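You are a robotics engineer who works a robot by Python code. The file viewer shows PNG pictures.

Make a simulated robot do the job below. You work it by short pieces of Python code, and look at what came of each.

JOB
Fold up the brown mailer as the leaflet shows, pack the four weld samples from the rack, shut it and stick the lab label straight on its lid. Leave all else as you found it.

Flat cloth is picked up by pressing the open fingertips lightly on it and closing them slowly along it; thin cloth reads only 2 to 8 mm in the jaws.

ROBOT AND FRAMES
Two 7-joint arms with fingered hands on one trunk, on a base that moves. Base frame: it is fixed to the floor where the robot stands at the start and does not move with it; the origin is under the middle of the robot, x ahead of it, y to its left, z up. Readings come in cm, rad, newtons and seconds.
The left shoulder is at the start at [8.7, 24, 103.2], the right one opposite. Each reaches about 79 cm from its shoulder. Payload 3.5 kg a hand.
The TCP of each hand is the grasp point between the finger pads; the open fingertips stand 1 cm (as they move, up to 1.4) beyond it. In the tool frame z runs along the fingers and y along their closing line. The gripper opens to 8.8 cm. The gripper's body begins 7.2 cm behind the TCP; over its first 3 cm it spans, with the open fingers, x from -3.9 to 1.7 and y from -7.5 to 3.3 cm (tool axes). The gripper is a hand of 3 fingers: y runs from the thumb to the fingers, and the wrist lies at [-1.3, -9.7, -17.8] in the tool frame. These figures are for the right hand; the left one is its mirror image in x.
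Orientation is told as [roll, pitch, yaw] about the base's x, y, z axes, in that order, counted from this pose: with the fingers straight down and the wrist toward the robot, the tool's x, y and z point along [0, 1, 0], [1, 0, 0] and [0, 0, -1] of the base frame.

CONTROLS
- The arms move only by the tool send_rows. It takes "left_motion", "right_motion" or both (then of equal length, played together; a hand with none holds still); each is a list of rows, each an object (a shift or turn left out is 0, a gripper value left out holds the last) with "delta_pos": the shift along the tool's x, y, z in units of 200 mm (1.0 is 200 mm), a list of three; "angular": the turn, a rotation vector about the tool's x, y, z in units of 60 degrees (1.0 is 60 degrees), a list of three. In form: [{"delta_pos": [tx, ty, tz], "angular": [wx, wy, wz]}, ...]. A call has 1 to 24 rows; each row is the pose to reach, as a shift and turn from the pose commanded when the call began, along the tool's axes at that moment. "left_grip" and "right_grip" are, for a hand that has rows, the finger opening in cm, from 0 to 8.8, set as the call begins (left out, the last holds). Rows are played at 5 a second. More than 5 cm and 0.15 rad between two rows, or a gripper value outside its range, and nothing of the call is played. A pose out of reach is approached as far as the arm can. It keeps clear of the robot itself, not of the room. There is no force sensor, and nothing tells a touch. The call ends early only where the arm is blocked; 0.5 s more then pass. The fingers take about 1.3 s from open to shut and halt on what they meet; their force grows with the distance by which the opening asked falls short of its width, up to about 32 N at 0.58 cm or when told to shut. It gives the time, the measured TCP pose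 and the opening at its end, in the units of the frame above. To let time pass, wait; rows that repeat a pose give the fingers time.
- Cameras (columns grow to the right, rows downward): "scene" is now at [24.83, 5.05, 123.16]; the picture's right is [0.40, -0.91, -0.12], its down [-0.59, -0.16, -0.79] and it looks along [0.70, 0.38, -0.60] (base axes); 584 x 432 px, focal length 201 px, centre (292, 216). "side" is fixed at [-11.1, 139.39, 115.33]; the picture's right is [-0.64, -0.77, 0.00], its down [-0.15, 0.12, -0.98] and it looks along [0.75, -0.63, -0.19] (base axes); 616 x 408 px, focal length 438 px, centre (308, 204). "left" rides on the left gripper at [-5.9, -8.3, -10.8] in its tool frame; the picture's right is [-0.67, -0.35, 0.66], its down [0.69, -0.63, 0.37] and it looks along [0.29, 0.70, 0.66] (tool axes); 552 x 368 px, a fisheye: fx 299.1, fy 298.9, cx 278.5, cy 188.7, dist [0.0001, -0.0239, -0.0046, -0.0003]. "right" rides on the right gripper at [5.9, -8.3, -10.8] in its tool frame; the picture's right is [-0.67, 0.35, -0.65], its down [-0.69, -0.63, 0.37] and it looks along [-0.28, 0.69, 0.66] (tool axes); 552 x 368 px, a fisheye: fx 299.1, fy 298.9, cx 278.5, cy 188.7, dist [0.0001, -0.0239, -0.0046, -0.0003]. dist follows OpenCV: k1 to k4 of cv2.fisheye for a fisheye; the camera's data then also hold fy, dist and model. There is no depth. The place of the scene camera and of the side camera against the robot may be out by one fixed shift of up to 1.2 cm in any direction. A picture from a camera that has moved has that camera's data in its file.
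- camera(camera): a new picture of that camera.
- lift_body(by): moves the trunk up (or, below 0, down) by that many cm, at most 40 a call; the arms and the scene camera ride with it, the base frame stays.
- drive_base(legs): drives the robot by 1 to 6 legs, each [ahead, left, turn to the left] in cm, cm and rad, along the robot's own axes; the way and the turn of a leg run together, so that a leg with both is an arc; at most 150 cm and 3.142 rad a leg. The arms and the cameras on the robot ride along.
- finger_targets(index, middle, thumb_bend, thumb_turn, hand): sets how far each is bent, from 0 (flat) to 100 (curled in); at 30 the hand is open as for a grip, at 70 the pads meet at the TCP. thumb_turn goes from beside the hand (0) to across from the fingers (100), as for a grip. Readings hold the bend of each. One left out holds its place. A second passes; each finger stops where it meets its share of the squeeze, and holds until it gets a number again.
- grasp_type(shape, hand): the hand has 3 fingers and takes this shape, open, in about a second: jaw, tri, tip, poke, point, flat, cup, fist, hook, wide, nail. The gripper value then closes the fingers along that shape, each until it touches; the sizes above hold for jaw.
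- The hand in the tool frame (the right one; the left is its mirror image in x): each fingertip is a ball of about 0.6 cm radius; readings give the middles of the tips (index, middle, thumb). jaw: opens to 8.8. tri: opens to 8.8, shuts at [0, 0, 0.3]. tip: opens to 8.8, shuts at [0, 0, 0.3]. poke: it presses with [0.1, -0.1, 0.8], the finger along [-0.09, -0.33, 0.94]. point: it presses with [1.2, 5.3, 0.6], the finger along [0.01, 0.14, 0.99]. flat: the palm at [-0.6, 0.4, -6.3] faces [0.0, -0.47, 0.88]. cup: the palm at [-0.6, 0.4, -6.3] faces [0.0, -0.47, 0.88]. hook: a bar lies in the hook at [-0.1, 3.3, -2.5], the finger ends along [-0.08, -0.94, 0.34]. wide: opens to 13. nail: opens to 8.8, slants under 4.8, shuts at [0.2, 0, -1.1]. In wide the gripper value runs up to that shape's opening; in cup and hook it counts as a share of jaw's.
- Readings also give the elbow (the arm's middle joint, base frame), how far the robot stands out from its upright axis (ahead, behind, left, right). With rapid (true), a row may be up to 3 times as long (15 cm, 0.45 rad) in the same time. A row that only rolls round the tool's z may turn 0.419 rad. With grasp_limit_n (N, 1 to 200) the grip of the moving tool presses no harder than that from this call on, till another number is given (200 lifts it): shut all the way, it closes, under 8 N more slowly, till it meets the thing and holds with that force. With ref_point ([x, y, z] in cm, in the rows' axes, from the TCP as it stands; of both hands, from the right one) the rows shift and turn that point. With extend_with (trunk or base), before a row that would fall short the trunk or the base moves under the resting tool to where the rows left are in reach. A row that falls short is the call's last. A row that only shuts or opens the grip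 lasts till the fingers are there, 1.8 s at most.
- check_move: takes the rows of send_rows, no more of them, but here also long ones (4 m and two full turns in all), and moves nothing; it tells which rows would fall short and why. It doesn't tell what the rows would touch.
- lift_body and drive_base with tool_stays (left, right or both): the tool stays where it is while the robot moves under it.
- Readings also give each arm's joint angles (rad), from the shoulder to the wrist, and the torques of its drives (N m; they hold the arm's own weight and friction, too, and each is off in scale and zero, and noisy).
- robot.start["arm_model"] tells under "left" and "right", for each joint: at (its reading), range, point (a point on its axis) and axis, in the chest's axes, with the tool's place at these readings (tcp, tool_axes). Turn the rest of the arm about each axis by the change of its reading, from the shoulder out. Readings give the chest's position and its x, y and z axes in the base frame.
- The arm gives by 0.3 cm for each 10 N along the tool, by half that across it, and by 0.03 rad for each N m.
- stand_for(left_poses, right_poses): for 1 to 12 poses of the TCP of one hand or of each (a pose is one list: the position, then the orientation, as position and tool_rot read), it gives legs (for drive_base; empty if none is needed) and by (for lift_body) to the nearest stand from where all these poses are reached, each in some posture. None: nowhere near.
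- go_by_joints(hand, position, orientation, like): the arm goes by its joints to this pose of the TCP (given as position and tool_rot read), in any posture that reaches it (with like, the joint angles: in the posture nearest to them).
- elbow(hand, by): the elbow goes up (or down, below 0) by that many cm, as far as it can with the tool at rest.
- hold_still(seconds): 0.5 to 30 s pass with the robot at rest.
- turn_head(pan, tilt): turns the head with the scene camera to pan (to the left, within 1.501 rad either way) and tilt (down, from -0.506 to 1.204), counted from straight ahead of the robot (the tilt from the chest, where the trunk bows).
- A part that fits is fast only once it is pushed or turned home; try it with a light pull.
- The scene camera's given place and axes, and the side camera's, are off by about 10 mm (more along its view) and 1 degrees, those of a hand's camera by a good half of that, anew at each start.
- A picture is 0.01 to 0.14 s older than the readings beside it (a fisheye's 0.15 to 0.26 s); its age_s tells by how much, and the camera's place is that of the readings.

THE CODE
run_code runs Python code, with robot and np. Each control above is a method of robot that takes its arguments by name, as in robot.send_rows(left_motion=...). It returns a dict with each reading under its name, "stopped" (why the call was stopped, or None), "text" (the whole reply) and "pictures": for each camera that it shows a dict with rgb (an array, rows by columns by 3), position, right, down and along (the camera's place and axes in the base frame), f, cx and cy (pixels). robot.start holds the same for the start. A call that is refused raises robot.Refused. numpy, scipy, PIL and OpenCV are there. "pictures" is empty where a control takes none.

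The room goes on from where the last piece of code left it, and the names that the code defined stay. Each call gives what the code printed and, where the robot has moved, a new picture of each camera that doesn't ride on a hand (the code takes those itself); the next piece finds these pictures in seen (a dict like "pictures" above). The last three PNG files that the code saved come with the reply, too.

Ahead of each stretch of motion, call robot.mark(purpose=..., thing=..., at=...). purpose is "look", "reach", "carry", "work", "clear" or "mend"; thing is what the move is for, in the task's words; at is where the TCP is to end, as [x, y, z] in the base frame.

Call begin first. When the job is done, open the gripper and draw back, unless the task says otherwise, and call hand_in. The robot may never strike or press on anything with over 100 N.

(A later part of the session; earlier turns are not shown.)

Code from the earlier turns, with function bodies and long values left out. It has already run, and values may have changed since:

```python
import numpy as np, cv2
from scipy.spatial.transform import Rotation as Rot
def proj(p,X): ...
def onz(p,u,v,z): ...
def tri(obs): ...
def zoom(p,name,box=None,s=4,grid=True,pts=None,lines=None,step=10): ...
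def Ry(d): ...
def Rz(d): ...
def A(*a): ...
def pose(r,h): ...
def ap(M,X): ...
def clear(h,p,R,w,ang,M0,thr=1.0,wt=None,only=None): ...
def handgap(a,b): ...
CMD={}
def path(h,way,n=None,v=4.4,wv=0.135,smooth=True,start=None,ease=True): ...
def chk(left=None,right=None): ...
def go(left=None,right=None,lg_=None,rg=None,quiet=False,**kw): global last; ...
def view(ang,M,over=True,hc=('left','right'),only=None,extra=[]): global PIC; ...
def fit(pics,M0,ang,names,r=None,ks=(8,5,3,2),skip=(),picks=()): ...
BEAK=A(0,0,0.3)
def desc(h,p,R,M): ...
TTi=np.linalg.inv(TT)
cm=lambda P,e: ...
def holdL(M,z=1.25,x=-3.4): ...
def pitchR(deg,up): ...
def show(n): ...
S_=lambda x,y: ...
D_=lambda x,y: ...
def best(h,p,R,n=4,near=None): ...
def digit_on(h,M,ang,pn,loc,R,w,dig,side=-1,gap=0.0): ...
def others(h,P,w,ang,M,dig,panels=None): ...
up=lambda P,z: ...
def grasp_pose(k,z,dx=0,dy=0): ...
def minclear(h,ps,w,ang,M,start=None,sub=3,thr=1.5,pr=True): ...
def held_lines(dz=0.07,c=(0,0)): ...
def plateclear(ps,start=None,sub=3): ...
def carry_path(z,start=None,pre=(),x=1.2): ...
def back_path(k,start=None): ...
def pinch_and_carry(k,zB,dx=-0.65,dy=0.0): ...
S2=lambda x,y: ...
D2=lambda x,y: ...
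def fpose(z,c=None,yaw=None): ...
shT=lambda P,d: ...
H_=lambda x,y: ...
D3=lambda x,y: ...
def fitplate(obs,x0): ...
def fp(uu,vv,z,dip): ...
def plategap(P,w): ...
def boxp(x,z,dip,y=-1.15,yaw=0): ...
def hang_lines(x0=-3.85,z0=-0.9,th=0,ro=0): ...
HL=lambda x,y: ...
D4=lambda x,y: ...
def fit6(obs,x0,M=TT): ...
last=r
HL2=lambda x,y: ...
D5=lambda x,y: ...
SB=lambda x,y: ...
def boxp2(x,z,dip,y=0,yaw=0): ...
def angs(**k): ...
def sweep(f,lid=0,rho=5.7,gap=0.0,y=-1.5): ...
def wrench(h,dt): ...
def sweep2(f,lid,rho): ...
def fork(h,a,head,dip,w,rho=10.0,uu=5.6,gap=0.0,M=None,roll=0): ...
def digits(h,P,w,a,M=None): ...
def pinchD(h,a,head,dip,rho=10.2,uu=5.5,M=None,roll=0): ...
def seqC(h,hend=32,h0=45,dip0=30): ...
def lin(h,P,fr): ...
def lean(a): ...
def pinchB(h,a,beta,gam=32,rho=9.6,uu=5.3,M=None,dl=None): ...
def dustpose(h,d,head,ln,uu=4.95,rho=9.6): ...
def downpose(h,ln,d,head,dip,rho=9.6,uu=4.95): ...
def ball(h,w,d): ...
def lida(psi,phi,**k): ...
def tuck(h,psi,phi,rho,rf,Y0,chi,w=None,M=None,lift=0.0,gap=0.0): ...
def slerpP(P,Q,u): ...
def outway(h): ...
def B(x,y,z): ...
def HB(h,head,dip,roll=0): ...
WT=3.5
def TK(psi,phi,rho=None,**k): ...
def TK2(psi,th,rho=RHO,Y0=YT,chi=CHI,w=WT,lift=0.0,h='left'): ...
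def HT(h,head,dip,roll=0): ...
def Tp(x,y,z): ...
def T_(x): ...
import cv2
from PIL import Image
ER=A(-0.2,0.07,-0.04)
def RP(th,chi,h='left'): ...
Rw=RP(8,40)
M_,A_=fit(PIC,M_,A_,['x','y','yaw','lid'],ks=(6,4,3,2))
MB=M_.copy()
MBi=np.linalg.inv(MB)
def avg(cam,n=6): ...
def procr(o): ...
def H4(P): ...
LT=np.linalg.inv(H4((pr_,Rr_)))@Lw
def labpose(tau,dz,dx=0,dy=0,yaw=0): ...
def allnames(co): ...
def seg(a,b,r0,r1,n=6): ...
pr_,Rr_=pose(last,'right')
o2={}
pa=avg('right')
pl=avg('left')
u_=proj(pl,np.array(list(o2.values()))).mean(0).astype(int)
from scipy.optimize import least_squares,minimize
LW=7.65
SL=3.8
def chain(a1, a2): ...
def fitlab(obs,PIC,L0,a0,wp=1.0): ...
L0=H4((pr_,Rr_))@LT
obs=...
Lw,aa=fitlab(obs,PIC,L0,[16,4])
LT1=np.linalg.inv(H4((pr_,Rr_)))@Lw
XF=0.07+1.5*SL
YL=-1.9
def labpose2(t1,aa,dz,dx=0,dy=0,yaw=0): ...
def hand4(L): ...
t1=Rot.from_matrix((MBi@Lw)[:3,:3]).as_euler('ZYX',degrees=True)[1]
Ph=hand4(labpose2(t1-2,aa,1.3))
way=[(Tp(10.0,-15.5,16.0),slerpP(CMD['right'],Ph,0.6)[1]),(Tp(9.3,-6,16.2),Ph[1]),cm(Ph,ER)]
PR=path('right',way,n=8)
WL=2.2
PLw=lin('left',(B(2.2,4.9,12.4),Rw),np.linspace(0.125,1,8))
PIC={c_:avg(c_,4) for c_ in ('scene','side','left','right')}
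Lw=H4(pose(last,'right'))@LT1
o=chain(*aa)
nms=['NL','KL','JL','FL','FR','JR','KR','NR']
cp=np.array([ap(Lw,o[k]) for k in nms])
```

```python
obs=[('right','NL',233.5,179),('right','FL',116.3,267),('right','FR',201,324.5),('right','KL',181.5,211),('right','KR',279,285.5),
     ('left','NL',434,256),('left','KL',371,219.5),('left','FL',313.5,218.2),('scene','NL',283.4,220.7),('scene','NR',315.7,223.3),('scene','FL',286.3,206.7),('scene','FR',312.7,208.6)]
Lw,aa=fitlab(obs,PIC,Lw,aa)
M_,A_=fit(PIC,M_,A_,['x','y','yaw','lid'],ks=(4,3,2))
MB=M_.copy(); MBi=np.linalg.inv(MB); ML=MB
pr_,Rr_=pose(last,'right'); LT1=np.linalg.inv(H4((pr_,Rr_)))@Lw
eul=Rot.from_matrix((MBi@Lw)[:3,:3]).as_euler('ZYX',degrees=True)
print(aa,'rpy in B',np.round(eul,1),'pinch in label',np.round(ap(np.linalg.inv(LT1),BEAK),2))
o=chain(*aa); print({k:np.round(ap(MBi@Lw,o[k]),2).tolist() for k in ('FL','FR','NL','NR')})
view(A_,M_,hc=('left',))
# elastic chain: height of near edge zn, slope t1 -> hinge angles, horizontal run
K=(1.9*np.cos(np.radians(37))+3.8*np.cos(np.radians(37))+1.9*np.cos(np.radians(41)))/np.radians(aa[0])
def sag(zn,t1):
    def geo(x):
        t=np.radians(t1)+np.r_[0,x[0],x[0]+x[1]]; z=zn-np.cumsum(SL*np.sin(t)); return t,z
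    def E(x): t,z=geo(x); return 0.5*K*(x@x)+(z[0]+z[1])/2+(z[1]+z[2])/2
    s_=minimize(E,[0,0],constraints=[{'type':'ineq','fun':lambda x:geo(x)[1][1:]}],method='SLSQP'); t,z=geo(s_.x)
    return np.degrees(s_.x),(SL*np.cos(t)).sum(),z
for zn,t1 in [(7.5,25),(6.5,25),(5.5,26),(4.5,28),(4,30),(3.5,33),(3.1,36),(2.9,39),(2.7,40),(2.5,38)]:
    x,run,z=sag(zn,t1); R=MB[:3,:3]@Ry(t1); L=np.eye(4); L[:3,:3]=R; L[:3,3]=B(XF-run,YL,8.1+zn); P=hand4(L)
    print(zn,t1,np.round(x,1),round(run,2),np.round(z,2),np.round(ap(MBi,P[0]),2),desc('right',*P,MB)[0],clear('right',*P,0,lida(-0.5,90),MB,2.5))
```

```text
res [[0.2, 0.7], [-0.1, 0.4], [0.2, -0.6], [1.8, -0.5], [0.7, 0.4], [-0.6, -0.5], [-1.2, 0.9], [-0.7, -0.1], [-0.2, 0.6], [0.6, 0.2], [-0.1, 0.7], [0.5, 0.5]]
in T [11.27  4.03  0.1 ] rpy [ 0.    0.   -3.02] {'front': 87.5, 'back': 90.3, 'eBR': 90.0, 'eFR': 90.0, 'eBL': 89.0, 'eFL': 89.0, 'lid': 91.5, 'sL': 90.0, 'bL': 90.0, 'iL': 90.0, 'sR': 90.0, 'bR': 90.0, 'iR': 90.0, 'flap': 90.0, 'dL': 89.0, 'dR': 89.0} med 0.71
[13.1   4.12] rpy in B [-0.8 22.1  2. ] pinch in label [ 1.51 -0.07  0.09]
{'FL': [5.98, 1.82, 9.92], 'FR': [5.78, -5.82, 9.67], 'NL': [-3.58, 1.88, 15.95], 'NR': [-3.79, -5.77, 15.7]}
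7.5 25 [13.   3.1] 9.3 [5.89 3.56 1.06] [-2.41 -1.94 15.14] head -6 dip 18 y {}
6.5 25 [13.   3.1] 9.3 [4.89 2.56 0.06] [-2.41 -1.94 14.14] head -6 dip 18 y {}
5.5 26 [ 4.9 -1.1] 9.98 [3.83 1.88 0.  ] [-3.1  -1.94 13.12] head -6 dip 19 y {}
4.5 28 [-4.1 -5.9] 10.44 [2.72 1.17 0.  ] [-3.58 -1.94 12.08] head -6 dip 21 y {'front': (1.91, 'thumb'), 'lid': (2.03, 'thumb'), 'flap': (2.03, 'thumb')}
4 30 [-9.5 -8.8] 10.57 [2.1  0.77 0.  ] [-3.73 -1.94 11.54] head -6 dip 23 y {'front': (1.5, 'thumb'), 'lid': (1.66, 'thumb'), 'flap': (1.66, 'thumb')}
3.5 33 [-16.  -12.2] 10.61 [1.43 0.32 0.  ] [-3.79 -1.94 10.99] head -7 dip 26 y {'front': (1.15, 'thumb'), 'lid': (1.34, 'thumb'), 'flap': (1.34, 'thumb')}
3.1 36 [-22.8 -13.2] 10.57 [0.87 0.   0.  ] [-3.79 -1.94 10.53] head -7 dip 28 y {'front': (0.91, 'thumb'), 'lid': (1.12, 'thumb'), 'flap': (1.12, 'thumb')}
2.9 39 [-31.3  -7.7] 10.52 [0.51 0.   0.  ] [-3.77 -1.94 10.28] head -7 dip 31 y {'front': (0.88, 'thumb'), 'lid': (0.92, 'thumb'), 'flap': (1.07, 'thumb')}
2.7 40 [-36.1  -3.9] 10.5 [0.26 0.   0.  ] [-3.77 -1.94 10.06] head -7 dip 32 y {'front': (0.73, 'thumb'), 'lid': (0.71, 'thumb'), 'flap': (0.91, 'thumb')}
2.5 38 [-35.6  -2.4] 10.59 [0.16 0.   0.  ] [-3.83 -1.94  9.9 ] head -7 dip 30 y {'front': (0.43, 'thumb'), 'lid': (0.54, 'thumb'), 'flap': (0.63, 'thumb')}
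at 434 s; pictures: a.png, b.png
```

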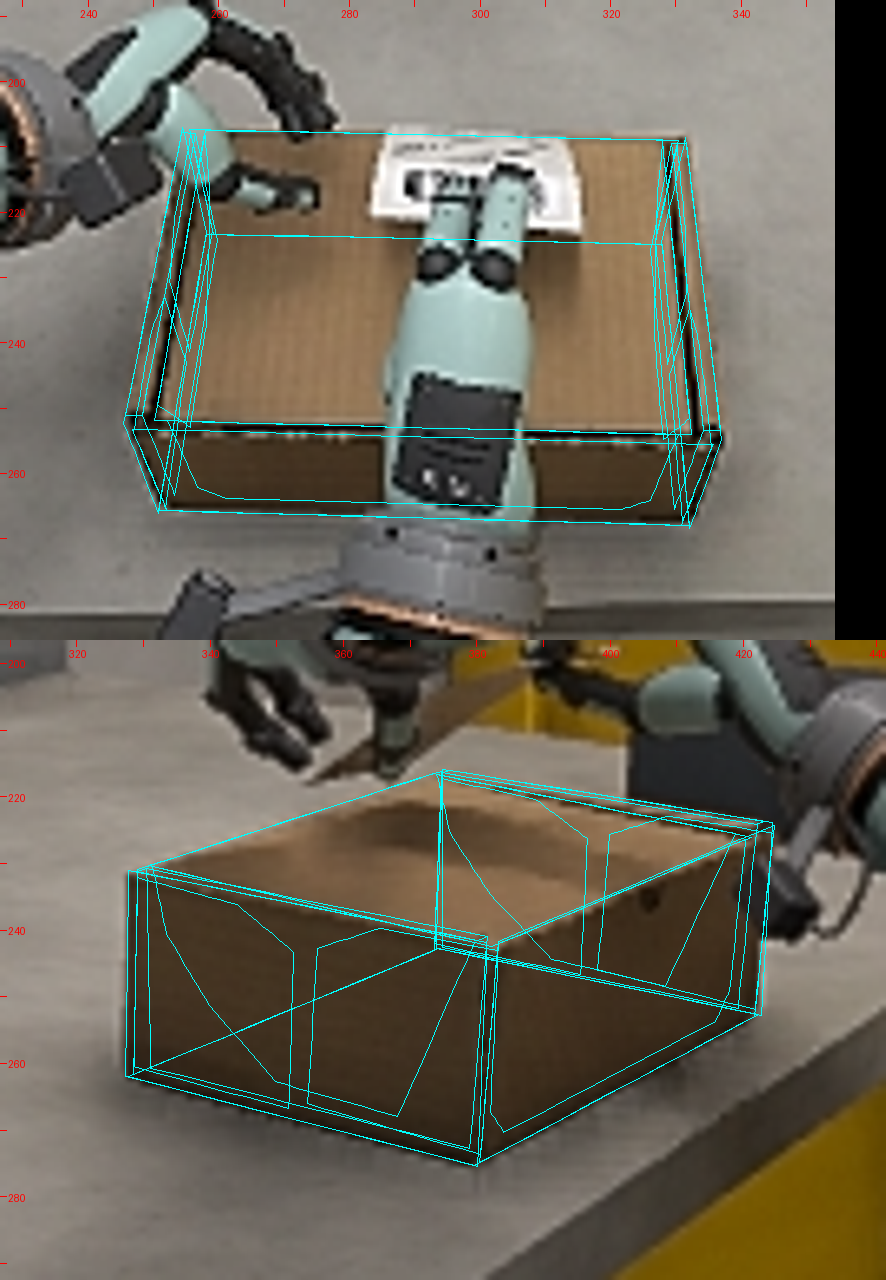

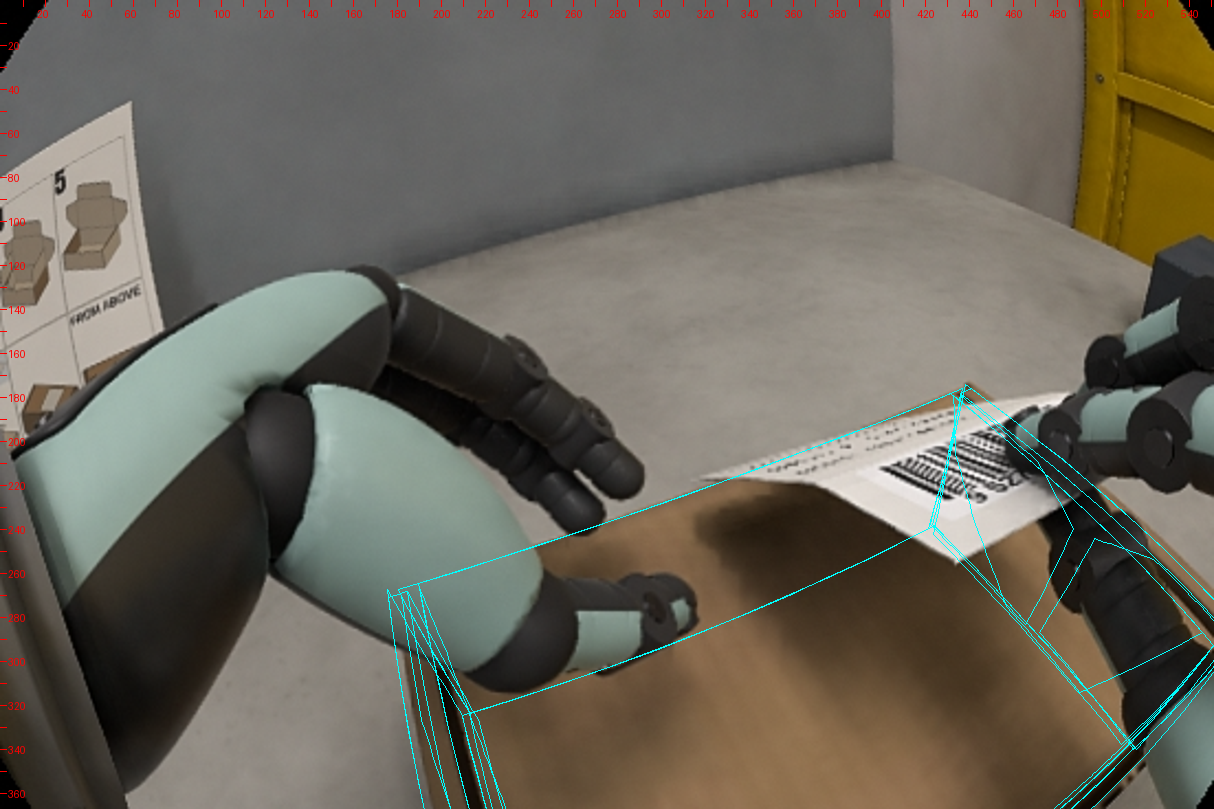

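```python
ER=A(-0.13,-0.04,0.03)
def laypose(zn,t1,dx=0,dy=0,yaw=0):
    x,run,z=sag(zn,t1); L=np.eye(4); L[:3,:3]=MB[:3,:3]@Rz(yaw)@Ry(t1); L[:3,3]=B(XF+dx,YL+dy,8.07+zn)-MB[:3,:3]@Rz(yaw)@A(run,0,0); return cm(hand4(L),ER)
tab=[(7.4,23),(6.9,23.5),(6.4,24),(5.9,25),(5.4,26),(4.9,27.5),(4.4,29.5),(3.9,32),(3.5,34.5),(3.2,37),(3.0,38.5),(2.95,39)]
PR=[laypose(*s) for s in tab]
for P in PR: print(np.round(ap(MBi,P[0]),2),handgap((*CMD['left'],WL),(*P,0)))
c=chk(right=PR); assert 'every row' in c['text']
robot.mark(purpose='carry',thing='lab label',at=[float(v) for v in PR[-1][0]])
r=go(right=PR)
PIC={c_:avg(c_,4) for c_ in ('scene','side','left','right')}
Lw=H4(pose(last,'right'))@LT1; a2=sag(*tab[-1])[0]; o=chain(*a2); cp=np.array([ap(Lw,o[k]) for k in nms])
for c_ in PIC: print(c_,dict(zip(nms,np.round(proj(PIC[c_],cp),1).tolist())))
zoom(PIC['side'],'a.png',(320,190,440,280),9,pts=cp)
zoom(PIC['scene'],'b.png',(245,190,345,270),11,pts=cp)
zoom(PIC['left'],'c.png',(280,150,552,368),4.5,pts=cp)
```

```text
[-2.45 -1.93 15.02] (6.4, 'thumb', 'thumb')
[-2.41 -1.93 14.51] (6.2, 'thumb', 'index')
[-2.37 -1.93 14.  ] (6.0, 'thumb', 'index')
[-2.69 -1.93 13.48] (5.9, 'thumb', 'index')
[-3.02 -1.93 12.96] (5.9, 'thumb', 'index')
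[-3.28 -1.93 12.43] (5.9, 'thumb', 'index')
[-3.47 -1.93 11.89] (6.0, 'thumb', 'index')
[-3.59 -1.93 11.34] (6.0, 'thumb', 'index')
[-3.63 -1.93 10.9 ] (6.0, 'thumb', 'index')
[-3.62 -1.93 10.55] (6.1, 'thumb', 'index')
[-3.63 -1.93 10.33] (6.1, 'thumb', 'index')
[-3.63 -1.93 10.27] (6.1, 'thumb', 'index')
every row is in reach
right fingertips at the last pose, as now bent (base frame): [[56.9, 51.6, 90.4], [57.0, 50.1, 90.7], [56.5, 51.1, 89.9]]
right t 436.5 err [-0.34 -0.07 -0.11] [-0.15 -0.07 -0.24] w 0.0 q [0.086, -0.026, -0.911, 1.95, -1.204, -1.309, 1.62] tips [[0.68, 0.26, 0.3], [-1.0, 0.53, 0.27], [0.15, -0.55, 0.2]]
scene {'NL': [283.4, 238.3], 'KL': [284.4, 233.7], 'JL': [285.3, 223.5], 'FL': [286.1, 213.0], 'FR': [312.5, 213.6], 'JR': [312.8, 224.2], 'KR': [313.4, 234.4], 'NR': [314.5, 239.1]}
side {'NL': [391.9, 220.6], 'KL': [380.9, 228.1], 'JL': [368.0, 227.9], 'FL': [355.5, 225.6], 'FR': [370.7, 220.5], 'JR': [382.9, 222.6], 'KR': [395.6, 222.7], 'NR': [406.2, 215.4]}
left {'NL': [417.1, 357.3], 'KL': [375.2, 330.1], 'JL': [341.8, 285.0], 'FL': [315.3, 243.9], 'FR': [405.5, 207.9], 'JR': [437.7, 238.7], 'KR': [475.7, 269.1], 'NR': [521.9, 275.2]}
right {'NL': [234.6, 179.3], 'KL': [184.8, 209.7], 'JL': [168.6, 205.1], 'FL': [162.5, 196.2], 'FR': [233.6, 254.9], 'JR': [251.3, 271.5], 'KR': [280.9, 286.2], 'NR': [333.7, 272.2]}
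at 437 s; pictures: scene, side, a.png, b.png, c.png
```

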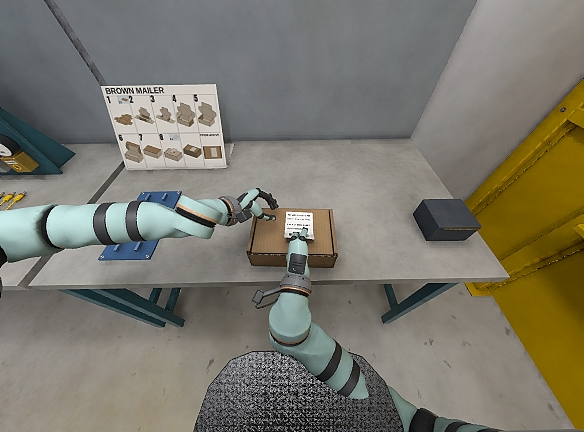

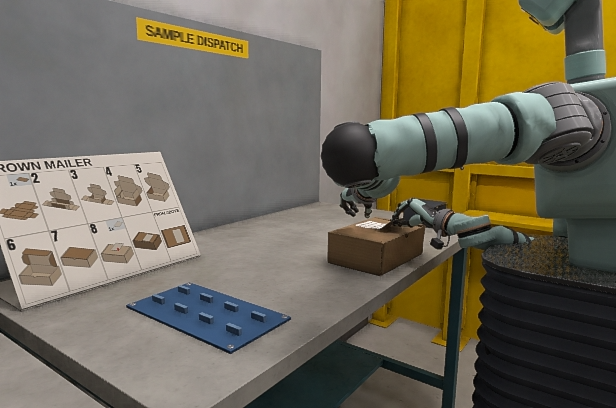

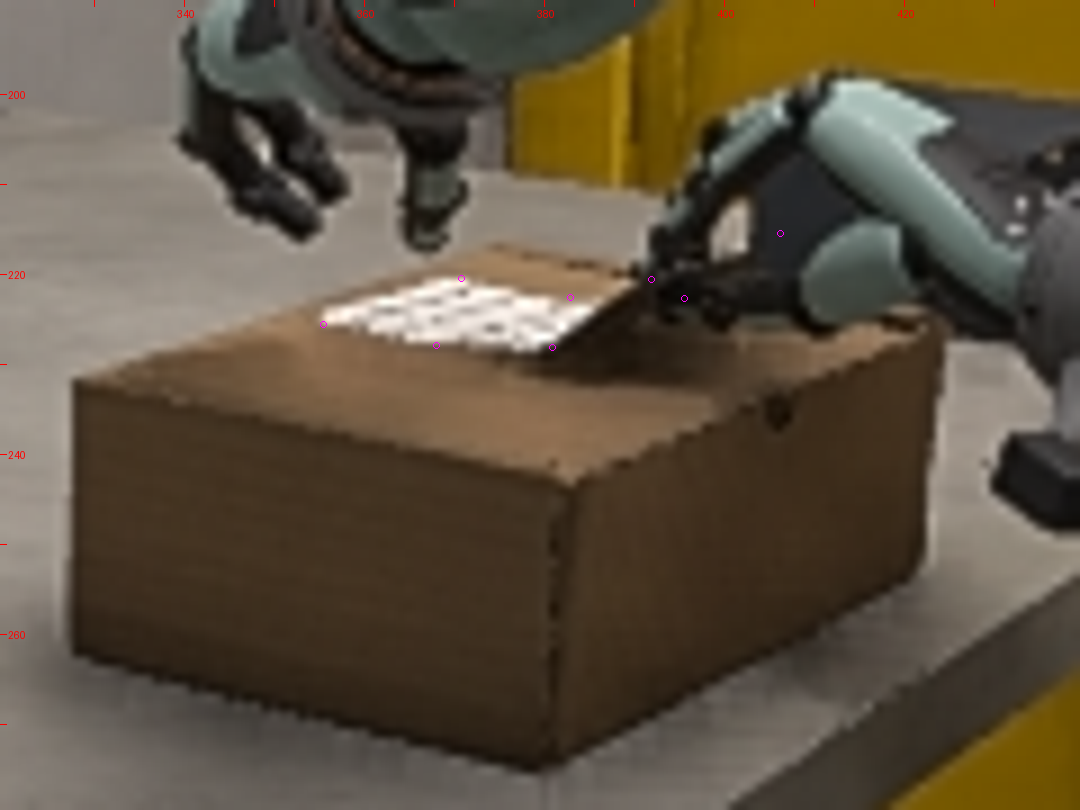

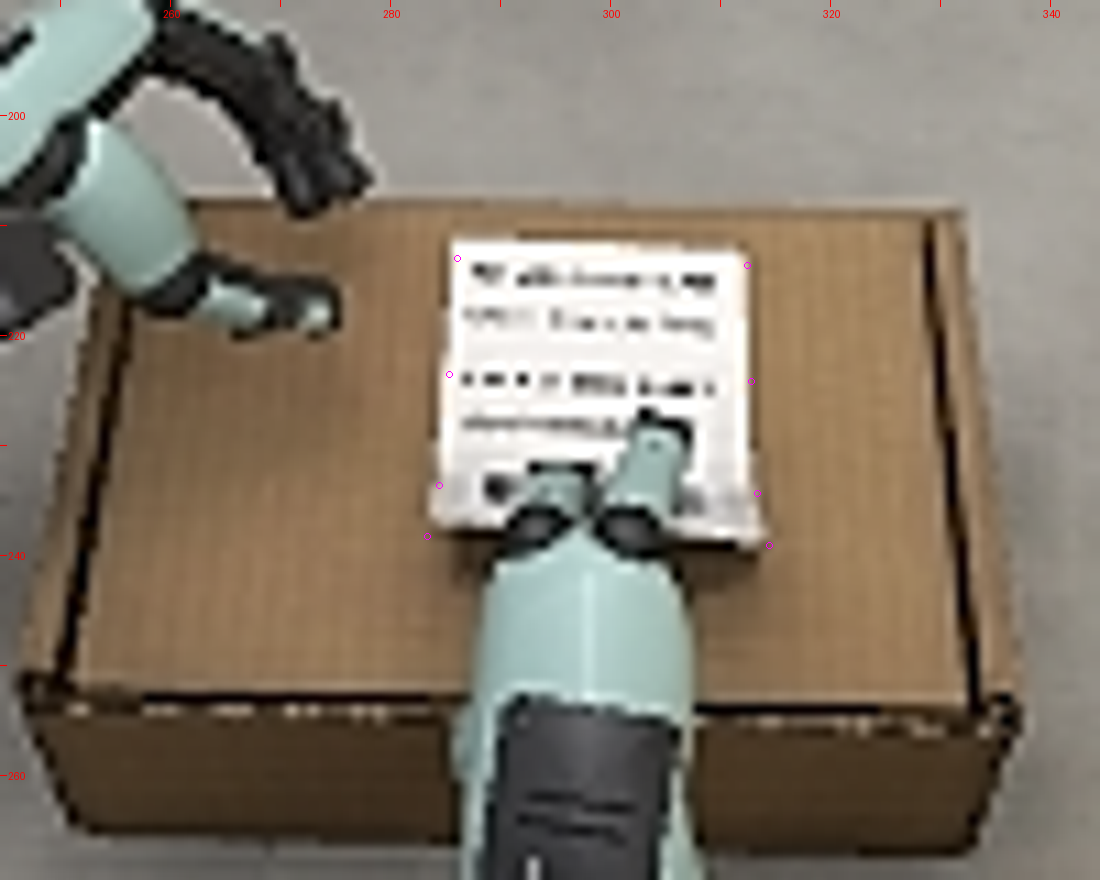

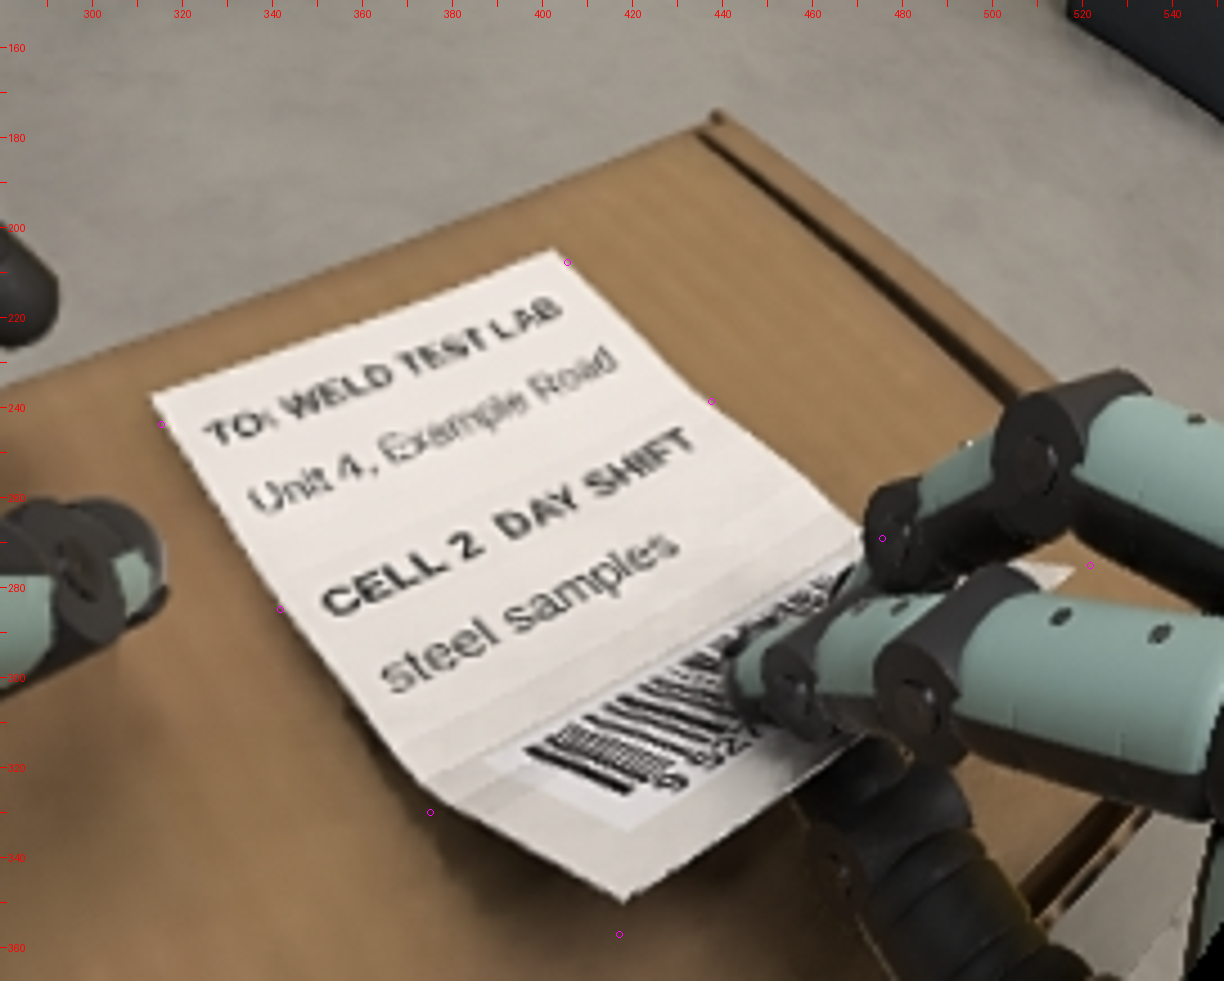

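```python
def onB(p,u,v,z): return np.round(ap(MBi,np.array(onz(p,u,v,MB[2,3]+z)))[:2],2)
pl=PIC['left']
d={n_:onB(pl,u,v,z) for n_,u,v,z in [('FL',313,237.3,8.12),('FR',402.7,204.8,8.12),('JL',340,279,8.05),('JR',433,236,8.05),('KL',374,324.5,8.35),('b1',280,235.5,8.1),('b2',425,180.5,8.1),('g1',434,178.8,8.0),('g2',503,236,7.9)]}
print(d)
ang2=lambda a,b:np.degrees(np.arctan2((b-a)[1],(b-a)[0]))
print('far edge',ang2(d['FR'],d['FL'])-90,'back edge',ang2(d['b2'],d['b1'])-90,'left edge',ang2(d['KL'],d['FL']),'right edge',ang2(d['JR'],d['FR']),'gap',ang2(d['g2'],d['g1']))
ps_=PIC['scene']
d2={n_:onB(ps_,u,v,z) for n_,u,v,z in [('FL',285.5,211.2,8.12),('FR',312.2,212.6,8.12),('KL',284.2,233,8.35),('KR',313,234,8.35),('b1',264,207.8,8.1),('b2',328,208.8,8.1)]}
print(d2); print('far edge',ang2(d2['FR'],d2['FL'])-90,'left',ang2(d2['KL'],d2['FL']),'right',ang2(d2['KR'],d2['FR']))
def rect(p,z,name,xr=(-9,9),yr=(-12.5,12.5),s=45):
    xs=np.arange(xr[1],xr[0],-1/s); ys=np.arange(yr[1],yr[0],-1/s); X,Y=np.meshgrid(xs,ys,indexing='ij')
    Z=z[0]+(z[1]-z[0])*(7.3-X)/14.55
    W=ap(MB,np.stack([X.ravel(),Y.ravel(),Z.ravel()],1)); uv=proj(p,W).astype(np.float32)
    im=cv2.remap(p['rgb'],uv[:,0].reshape(X.shape),uv[:,1].reshape(X.shape),cv2.INTER_CUBIC).copy()
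    P_=lambda x,y:(int((yr[1]-y)*s),int((xr[1]-x)*s))
    cv2.rectangle(im,P_(XF,YL+LW/2),P_(XF-3*SL,YL-LW/2),(255,0,255),1); cv2.rectangle(im,P_(7.4,10.5),P_(-7.25,-10.5),(0,255,255),1)
    Image.fromarray(im).save(name); return im
im1=rect(pl,(8.15,7.85),'a.png'); im2=rect(ps_,(8.15,7.85),'b.png')
```

```text
{'FL': array([6.04, 1.83]), 'FR': array([ 5.8 , -5.64]), 'JL': array([2.15, 1.84]), 'JR': array([ 2.06, -5.53]), 'KL': array([-1.61,  1.76]), 'b1': array([7.27, 3.78]), 'b2': array([ 7.36, -9.47]), 'g1': array([  7.24, -10.51]), 'g2': array([ -1. , -10.6])}
far edge -1.840195256392775 back edge 0.38917289464130533 left edge 0.5242604751380122 right edge -1.684684317896283 gap 0.6257785332413712
{'FL': array([6.09, 2.08]), 'FR': array([ 5.78, -5.68]), 'KL': array([-1.69,  2.01]), 'KR': array([-1.78, -5.64]), 'b1': array([7.25, 8.51]), 'b2': array([  7.38, -10.36])}
far edge -2.287661363751056 left 0.515500815424417 right -0.30314944371412755
at 437 s; pictures: a.png, b.png
```

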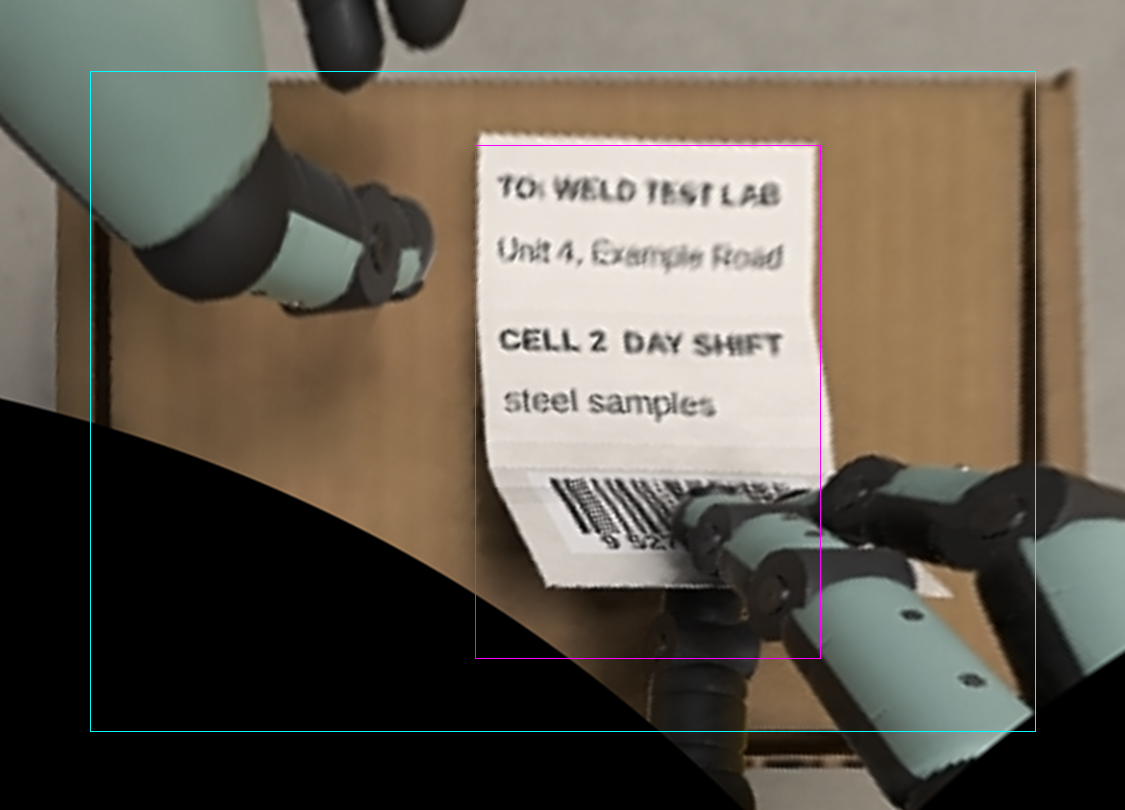

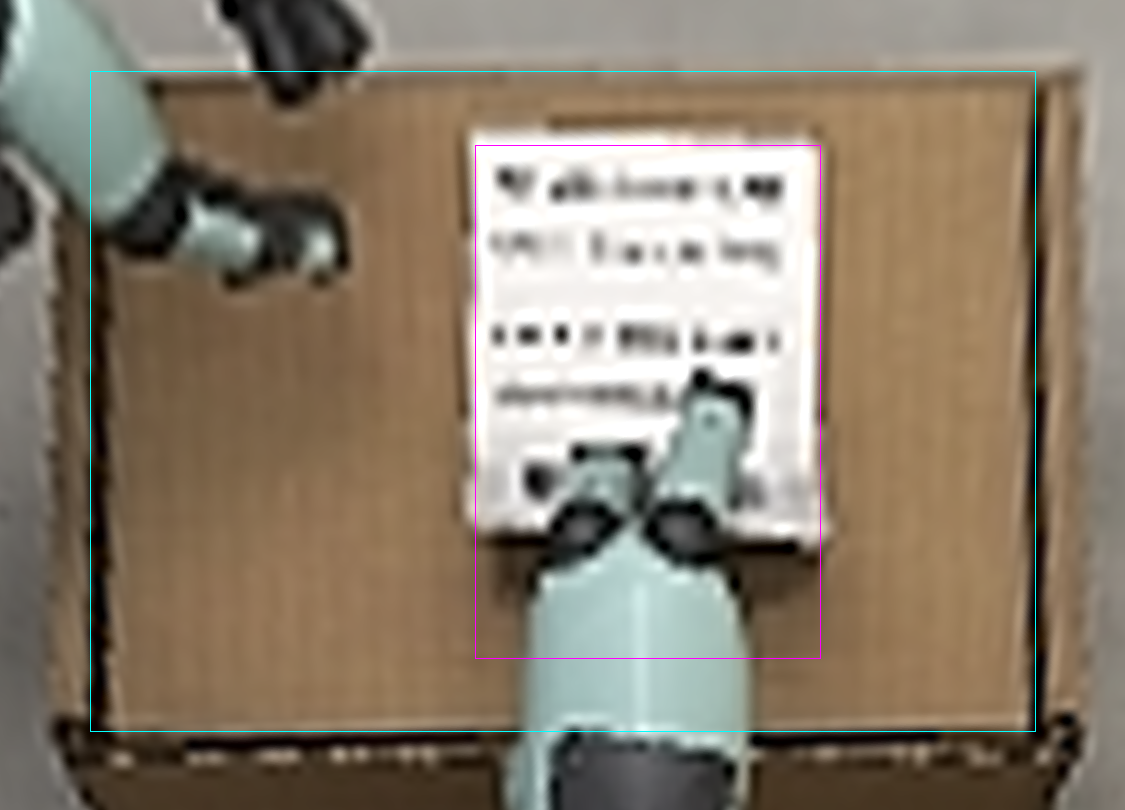

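```python
o3={}
for nm,ob in [('FL',[('left',313,237.3),('scene',285.5,211.3),('side',354.8,225.2)]),('FR',[('left',402.7,204.8),('scene',312.2,212.5),('side',370,220.5)]),('KL',[('left',374,324.5),('scene',284.2,233),('side',380.5,228.3)]),('NL',[('left',418,350),('scene',283.6,237.2)]),('NR',[('left',518.5,275.3),('scene',314.2,239)])]:
    t=tri([(PIC[c_],u,v) for c_,u,v in ob]); o3[nm]=ap(MBi,t[0]); print(nm,t[1],np.round(o3[nm],2))
zoom(PIC['right'],'a.png',(120,150,345,320),5.5)
# sub-pixel side edges in the scene picture
g=PIC['scene']['rgb'][...,2].astype(float)
def edge(row,u0,u1):
    x=g[row,u0:u1]; dx=np.abs(np.diff(x)); i=dx.argmax(); lo,hi=max(i-1,0),min(i+2,len(dx)); return u0+1+(np.arange(lo,hi)*dx[lo:hi]).sum()/dx[lo:hi].sum()-0.5
for side,(u0,u1) in {'L':(280,288),'R':(310,318)}.items():
    E_=np.array([ap(MBi,np.array(onz(PIC['scene'],edge(v,u0,u1),v,MB[2,3]+8.15))) for v in range(214,231)]); k=np.polyfit(E_[:,0],E_[:,1],1); print(side,np.degrees(k[0]).round(2),k[1].round(2))
```

```text
FL [0.12, 0.15, 0.19] [5.9  1.95 8.15]
FR [0.05, 0.07, 0.11] [ 5.86 -5.73  7.98]
KL [0.13, 0.1, 0.1] [-1.76  1.9   8.47]
NL [0.03, 0.03] [-4.75  1.86 11.12]
NR [0.02, 0.02] [-4.81 -5.66 10.72]
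L -0.46 2.0
R -1.4 -5.6
at 437 s; pictures: a.png
```

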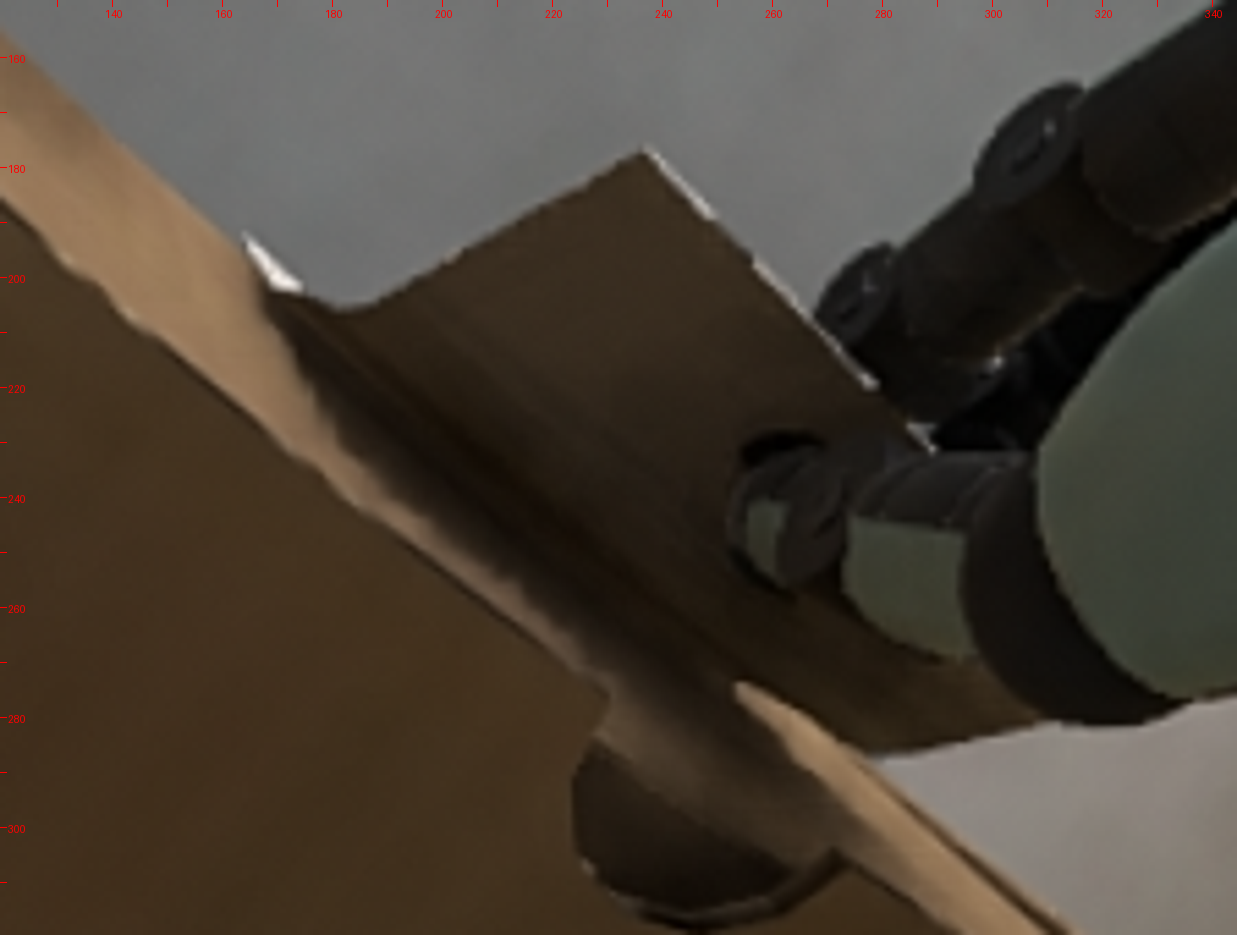

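```python
EL=A(0.08,0.09,0.06)
zl=lambda x:8.12-(7.3-x)*np.tan(np.radians(1.4))
def dab(x,y,R,gap=0.0,F=0.0,dig='middle',w=None):
    w=WL if w is None else w
    p=B(x,y,zl(x)+0.6+gap)-R@ball('left',w,dig)
    arm=(p+R@A(1.3,-9.7,-17.8)-B(x,y,zl(x)))/100.0          # tip -> wrist, m
    Fv=A(0,0,F); rot=0.03*np.cross(-arm,Fv); defl=np.cross(rot,-arm)*100+Fv*0.032
    return p-defl-EL,R
for th,chi in ((0,40),(-6,40),(-10,35)):
    R1=RP(th,chi); P=dab(4.2,YL,R1)
    print(th,chi,[np.round(ap(MBi,P[0]+EL+R1@ball('left',WL,d_)),2).tolist() for d_ in ('index','middle','thumb')],handgap((*P,WL),(*CMD['right'],0)),np.round(MBi[:3,:3]@(dab(4.2,YL,R1,F=8)[0]-P[0]),2),desc('left',*P,MB))
```

```text
0 40 [[4.18, -2.95, 9.52], [4.2, -1.9, 8.64], [0.2, -2.54, 9.23]] (1.4, 'thumb', 'index') [-0.4   0.41 -0.93] ('head -90 dip 50 y', array([ 1., -0.,  0.]), 'wr', array([ 4., 14., 22.]))
-6 40 [[4.27, -2.95, 9.52], [4.2, -1.9, 8.64], [0.28, -2.54, 9.65]] (1.8, 'thumb', 'index') [-0.37  0.44 -0.85] ('head -97 dip 50 y', array([ 0.99, -0.  , -0.1 ]), 'wr', array([ 6., 14., 23.]))
-10 35 [[4.32, -3.03, 9.42], [4.2, -1.9, 8.64], [0.35, -2.59, 9.86]] (2.1, 'thumb', 'index') [-0.36  0.44 -0.72] ('head -104 dip 54 y', array([ 0.98,  0.  , -0.17]), 'wr', array([ 7., 13., 25.]))
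at 437 s; pictures: none, as the robot has not moved
```

```python
R1=RP(-6,40)
PL=path('left',[dab(4.4,0.6,slerpP(CMD['left'],(CMD['left'][0],R1),0.7)[1],gap=2.0),dab(4.4,YL,R1,gap=0.6)],n=5)+[dab(4.4,YL,R1,gap=0.0),dab(4.4,YL,R1,F=4),dab(4.4,YL,R1,F=8)]
print([handgap((*P,WL),(*CMD['right'],0))[0] for P in PL])
c=chk(left=PL); assert 'every row' in c['text']
robot.mark(purpose='work',thing='lab label',at=[float(v) for v in PL[-1][0]])
r=go(left=PL)
pl_,Rl_=pose(last,'left'); print([np.round(ap(MBi,pl_+Rl_@(A(*t)+A(0,s_*0.26,0))),2).tolist() for t,s_ in zip(last['left_fingertips'],(1,1,-1))])
PIC={c_:avg(c_,3) for c_ in ('scene','side','left','right')}
zoom(PIC['side'],'a.png',(320,190,440,280),9)
im=rect(PIC['scene'],(8.15,7.85),'b.png')
zoom(PIC['left'],'c.png',(150,100,480,368),3.5)
```

```text
[5.4, 4.0, 2.9, 2.3, 2.1, 2.0, 1.7, 1.6]
every row is in reach
left fingertips at the last pose, as now bent (base frame): [[64.1, 51.7, 88.9], [63.9, 52.8, 88.0], [60.7, 51.6, 89.0]]
left t 438.5 err [ 0.18 -0.15  0.67] [-0.03 -0.75 -0.1 ] w 2.34 q [1.339, 0.841, -1.405, 1.955, 0.859, -0.857, 2.222] tips [[-0.54, 1.6, 0.29], [0.76, 1.71, 0.13], [0.03, -1.77, 0.16]]
[[4.08, -2.79, 9.36], [4.12, -1.69, 8.63], [0.18, -2.26, 9.45]]
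at 438 s; pictures: scene, side, a.png, b.png, c.png
```

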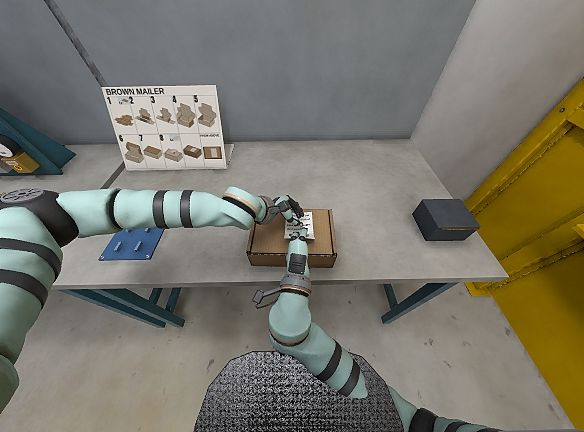

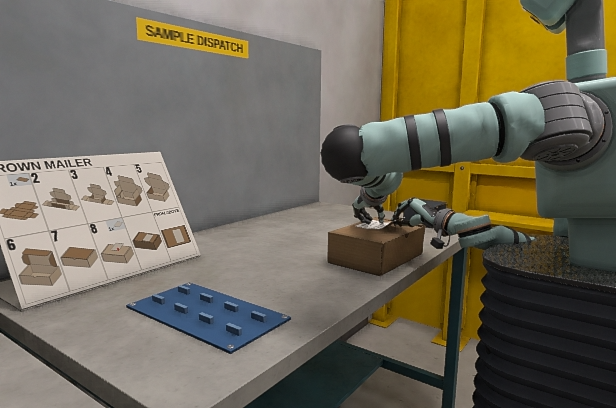

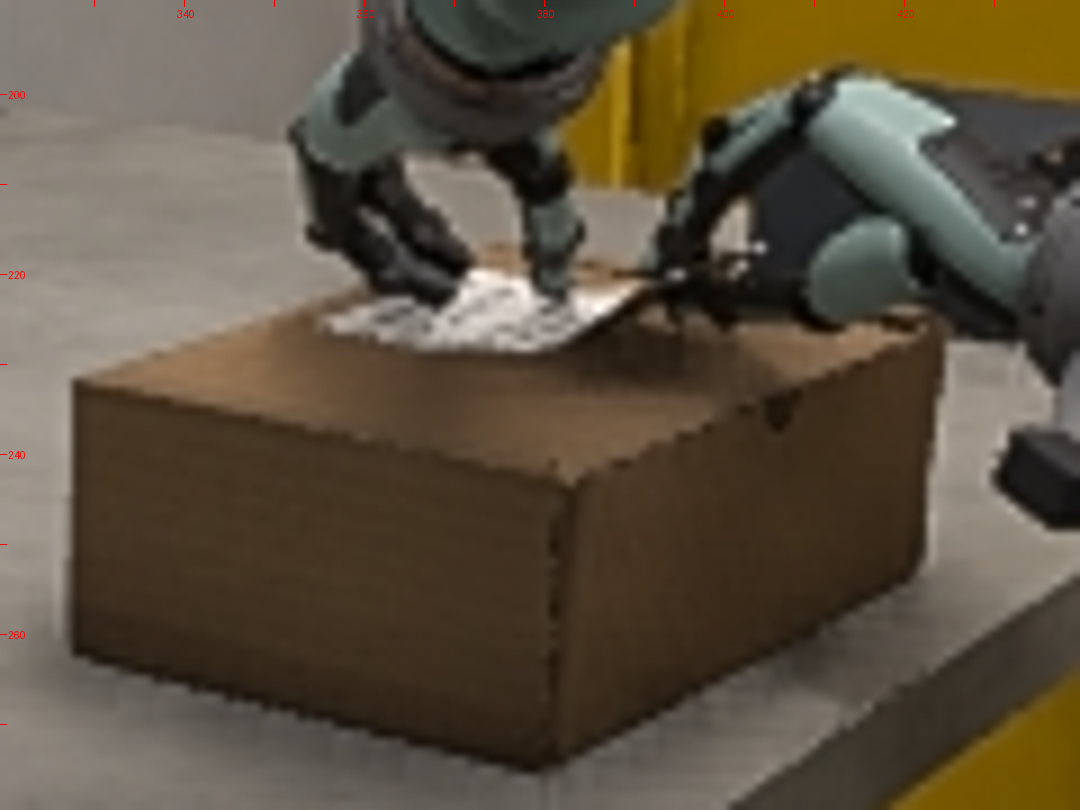

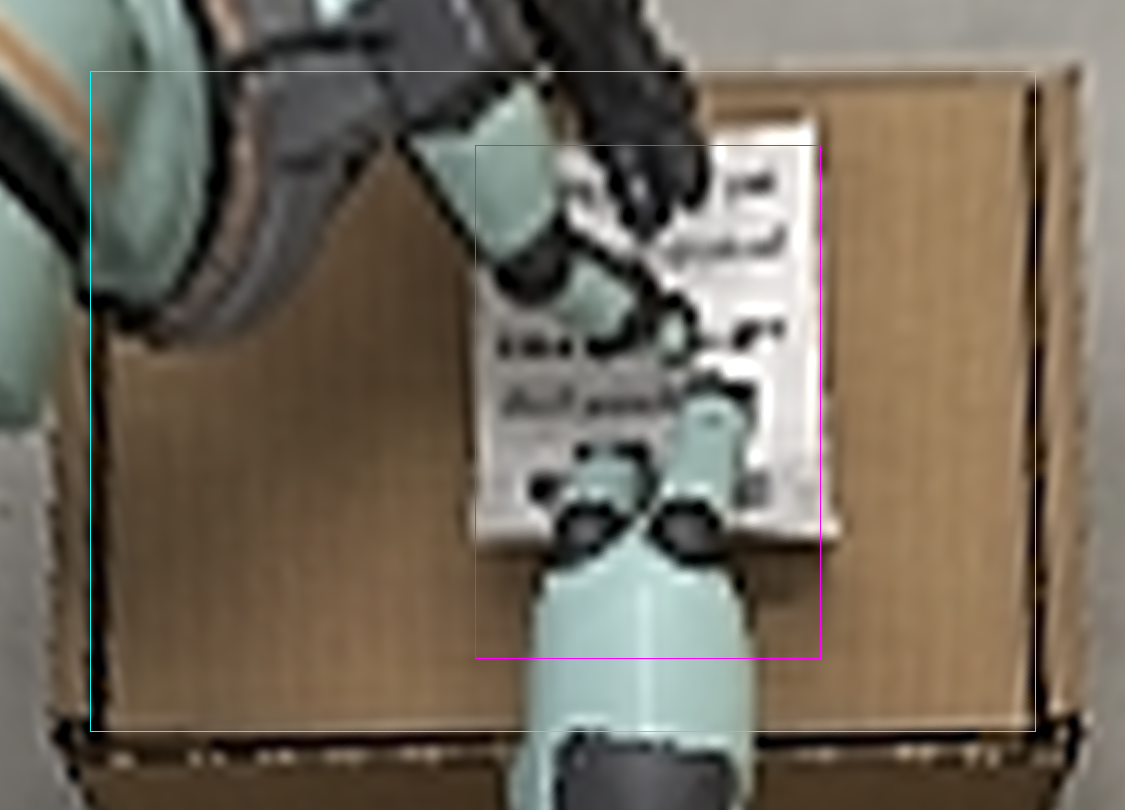

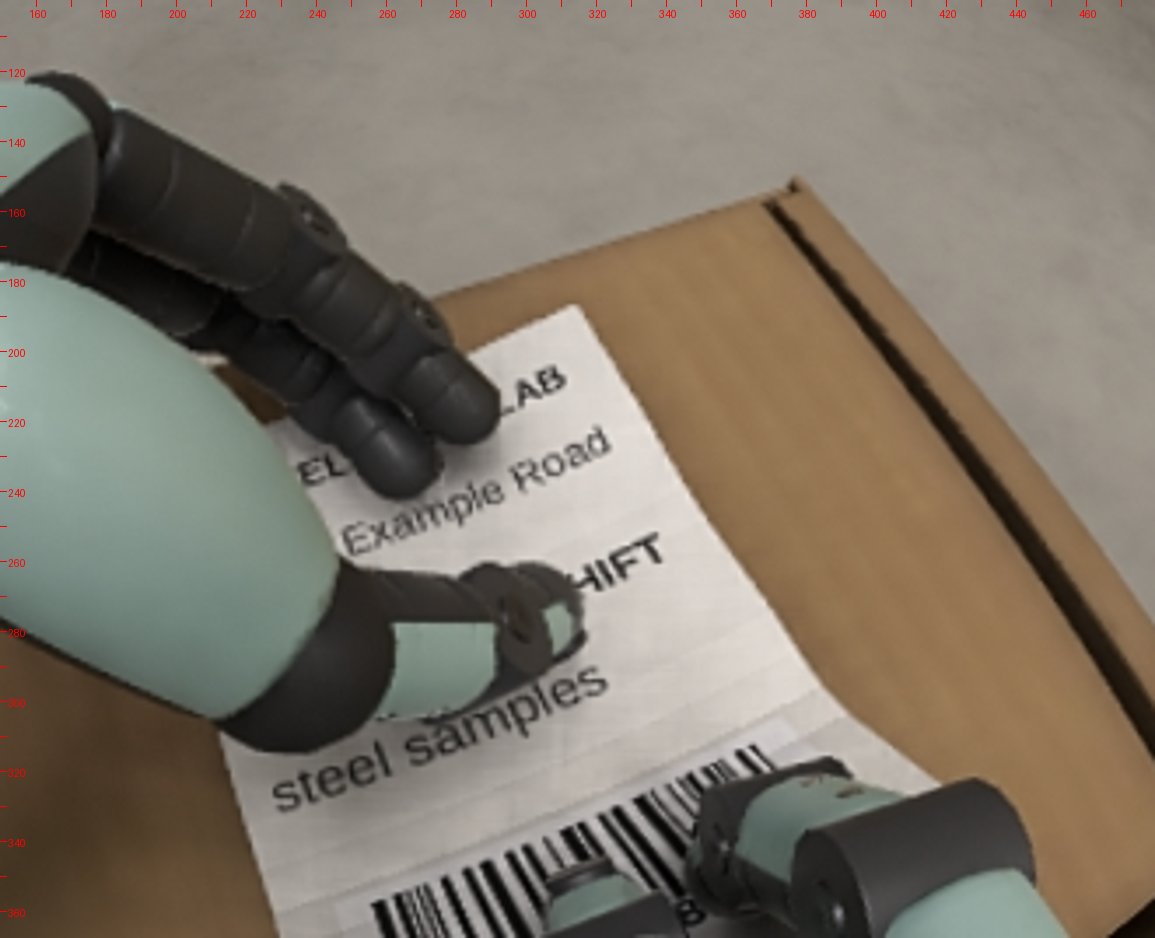

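```python
im=rect(PIC['left'],(8.15,7.85),'a.png')
zoom(PIC['scene'],'b.png',(270,200,330,250),18)
zoom(PIC['right'],'c.png',(120,150,345,320),5.5)
```

```text
at 438 s; pictures: a.png, b.png, c.png
```

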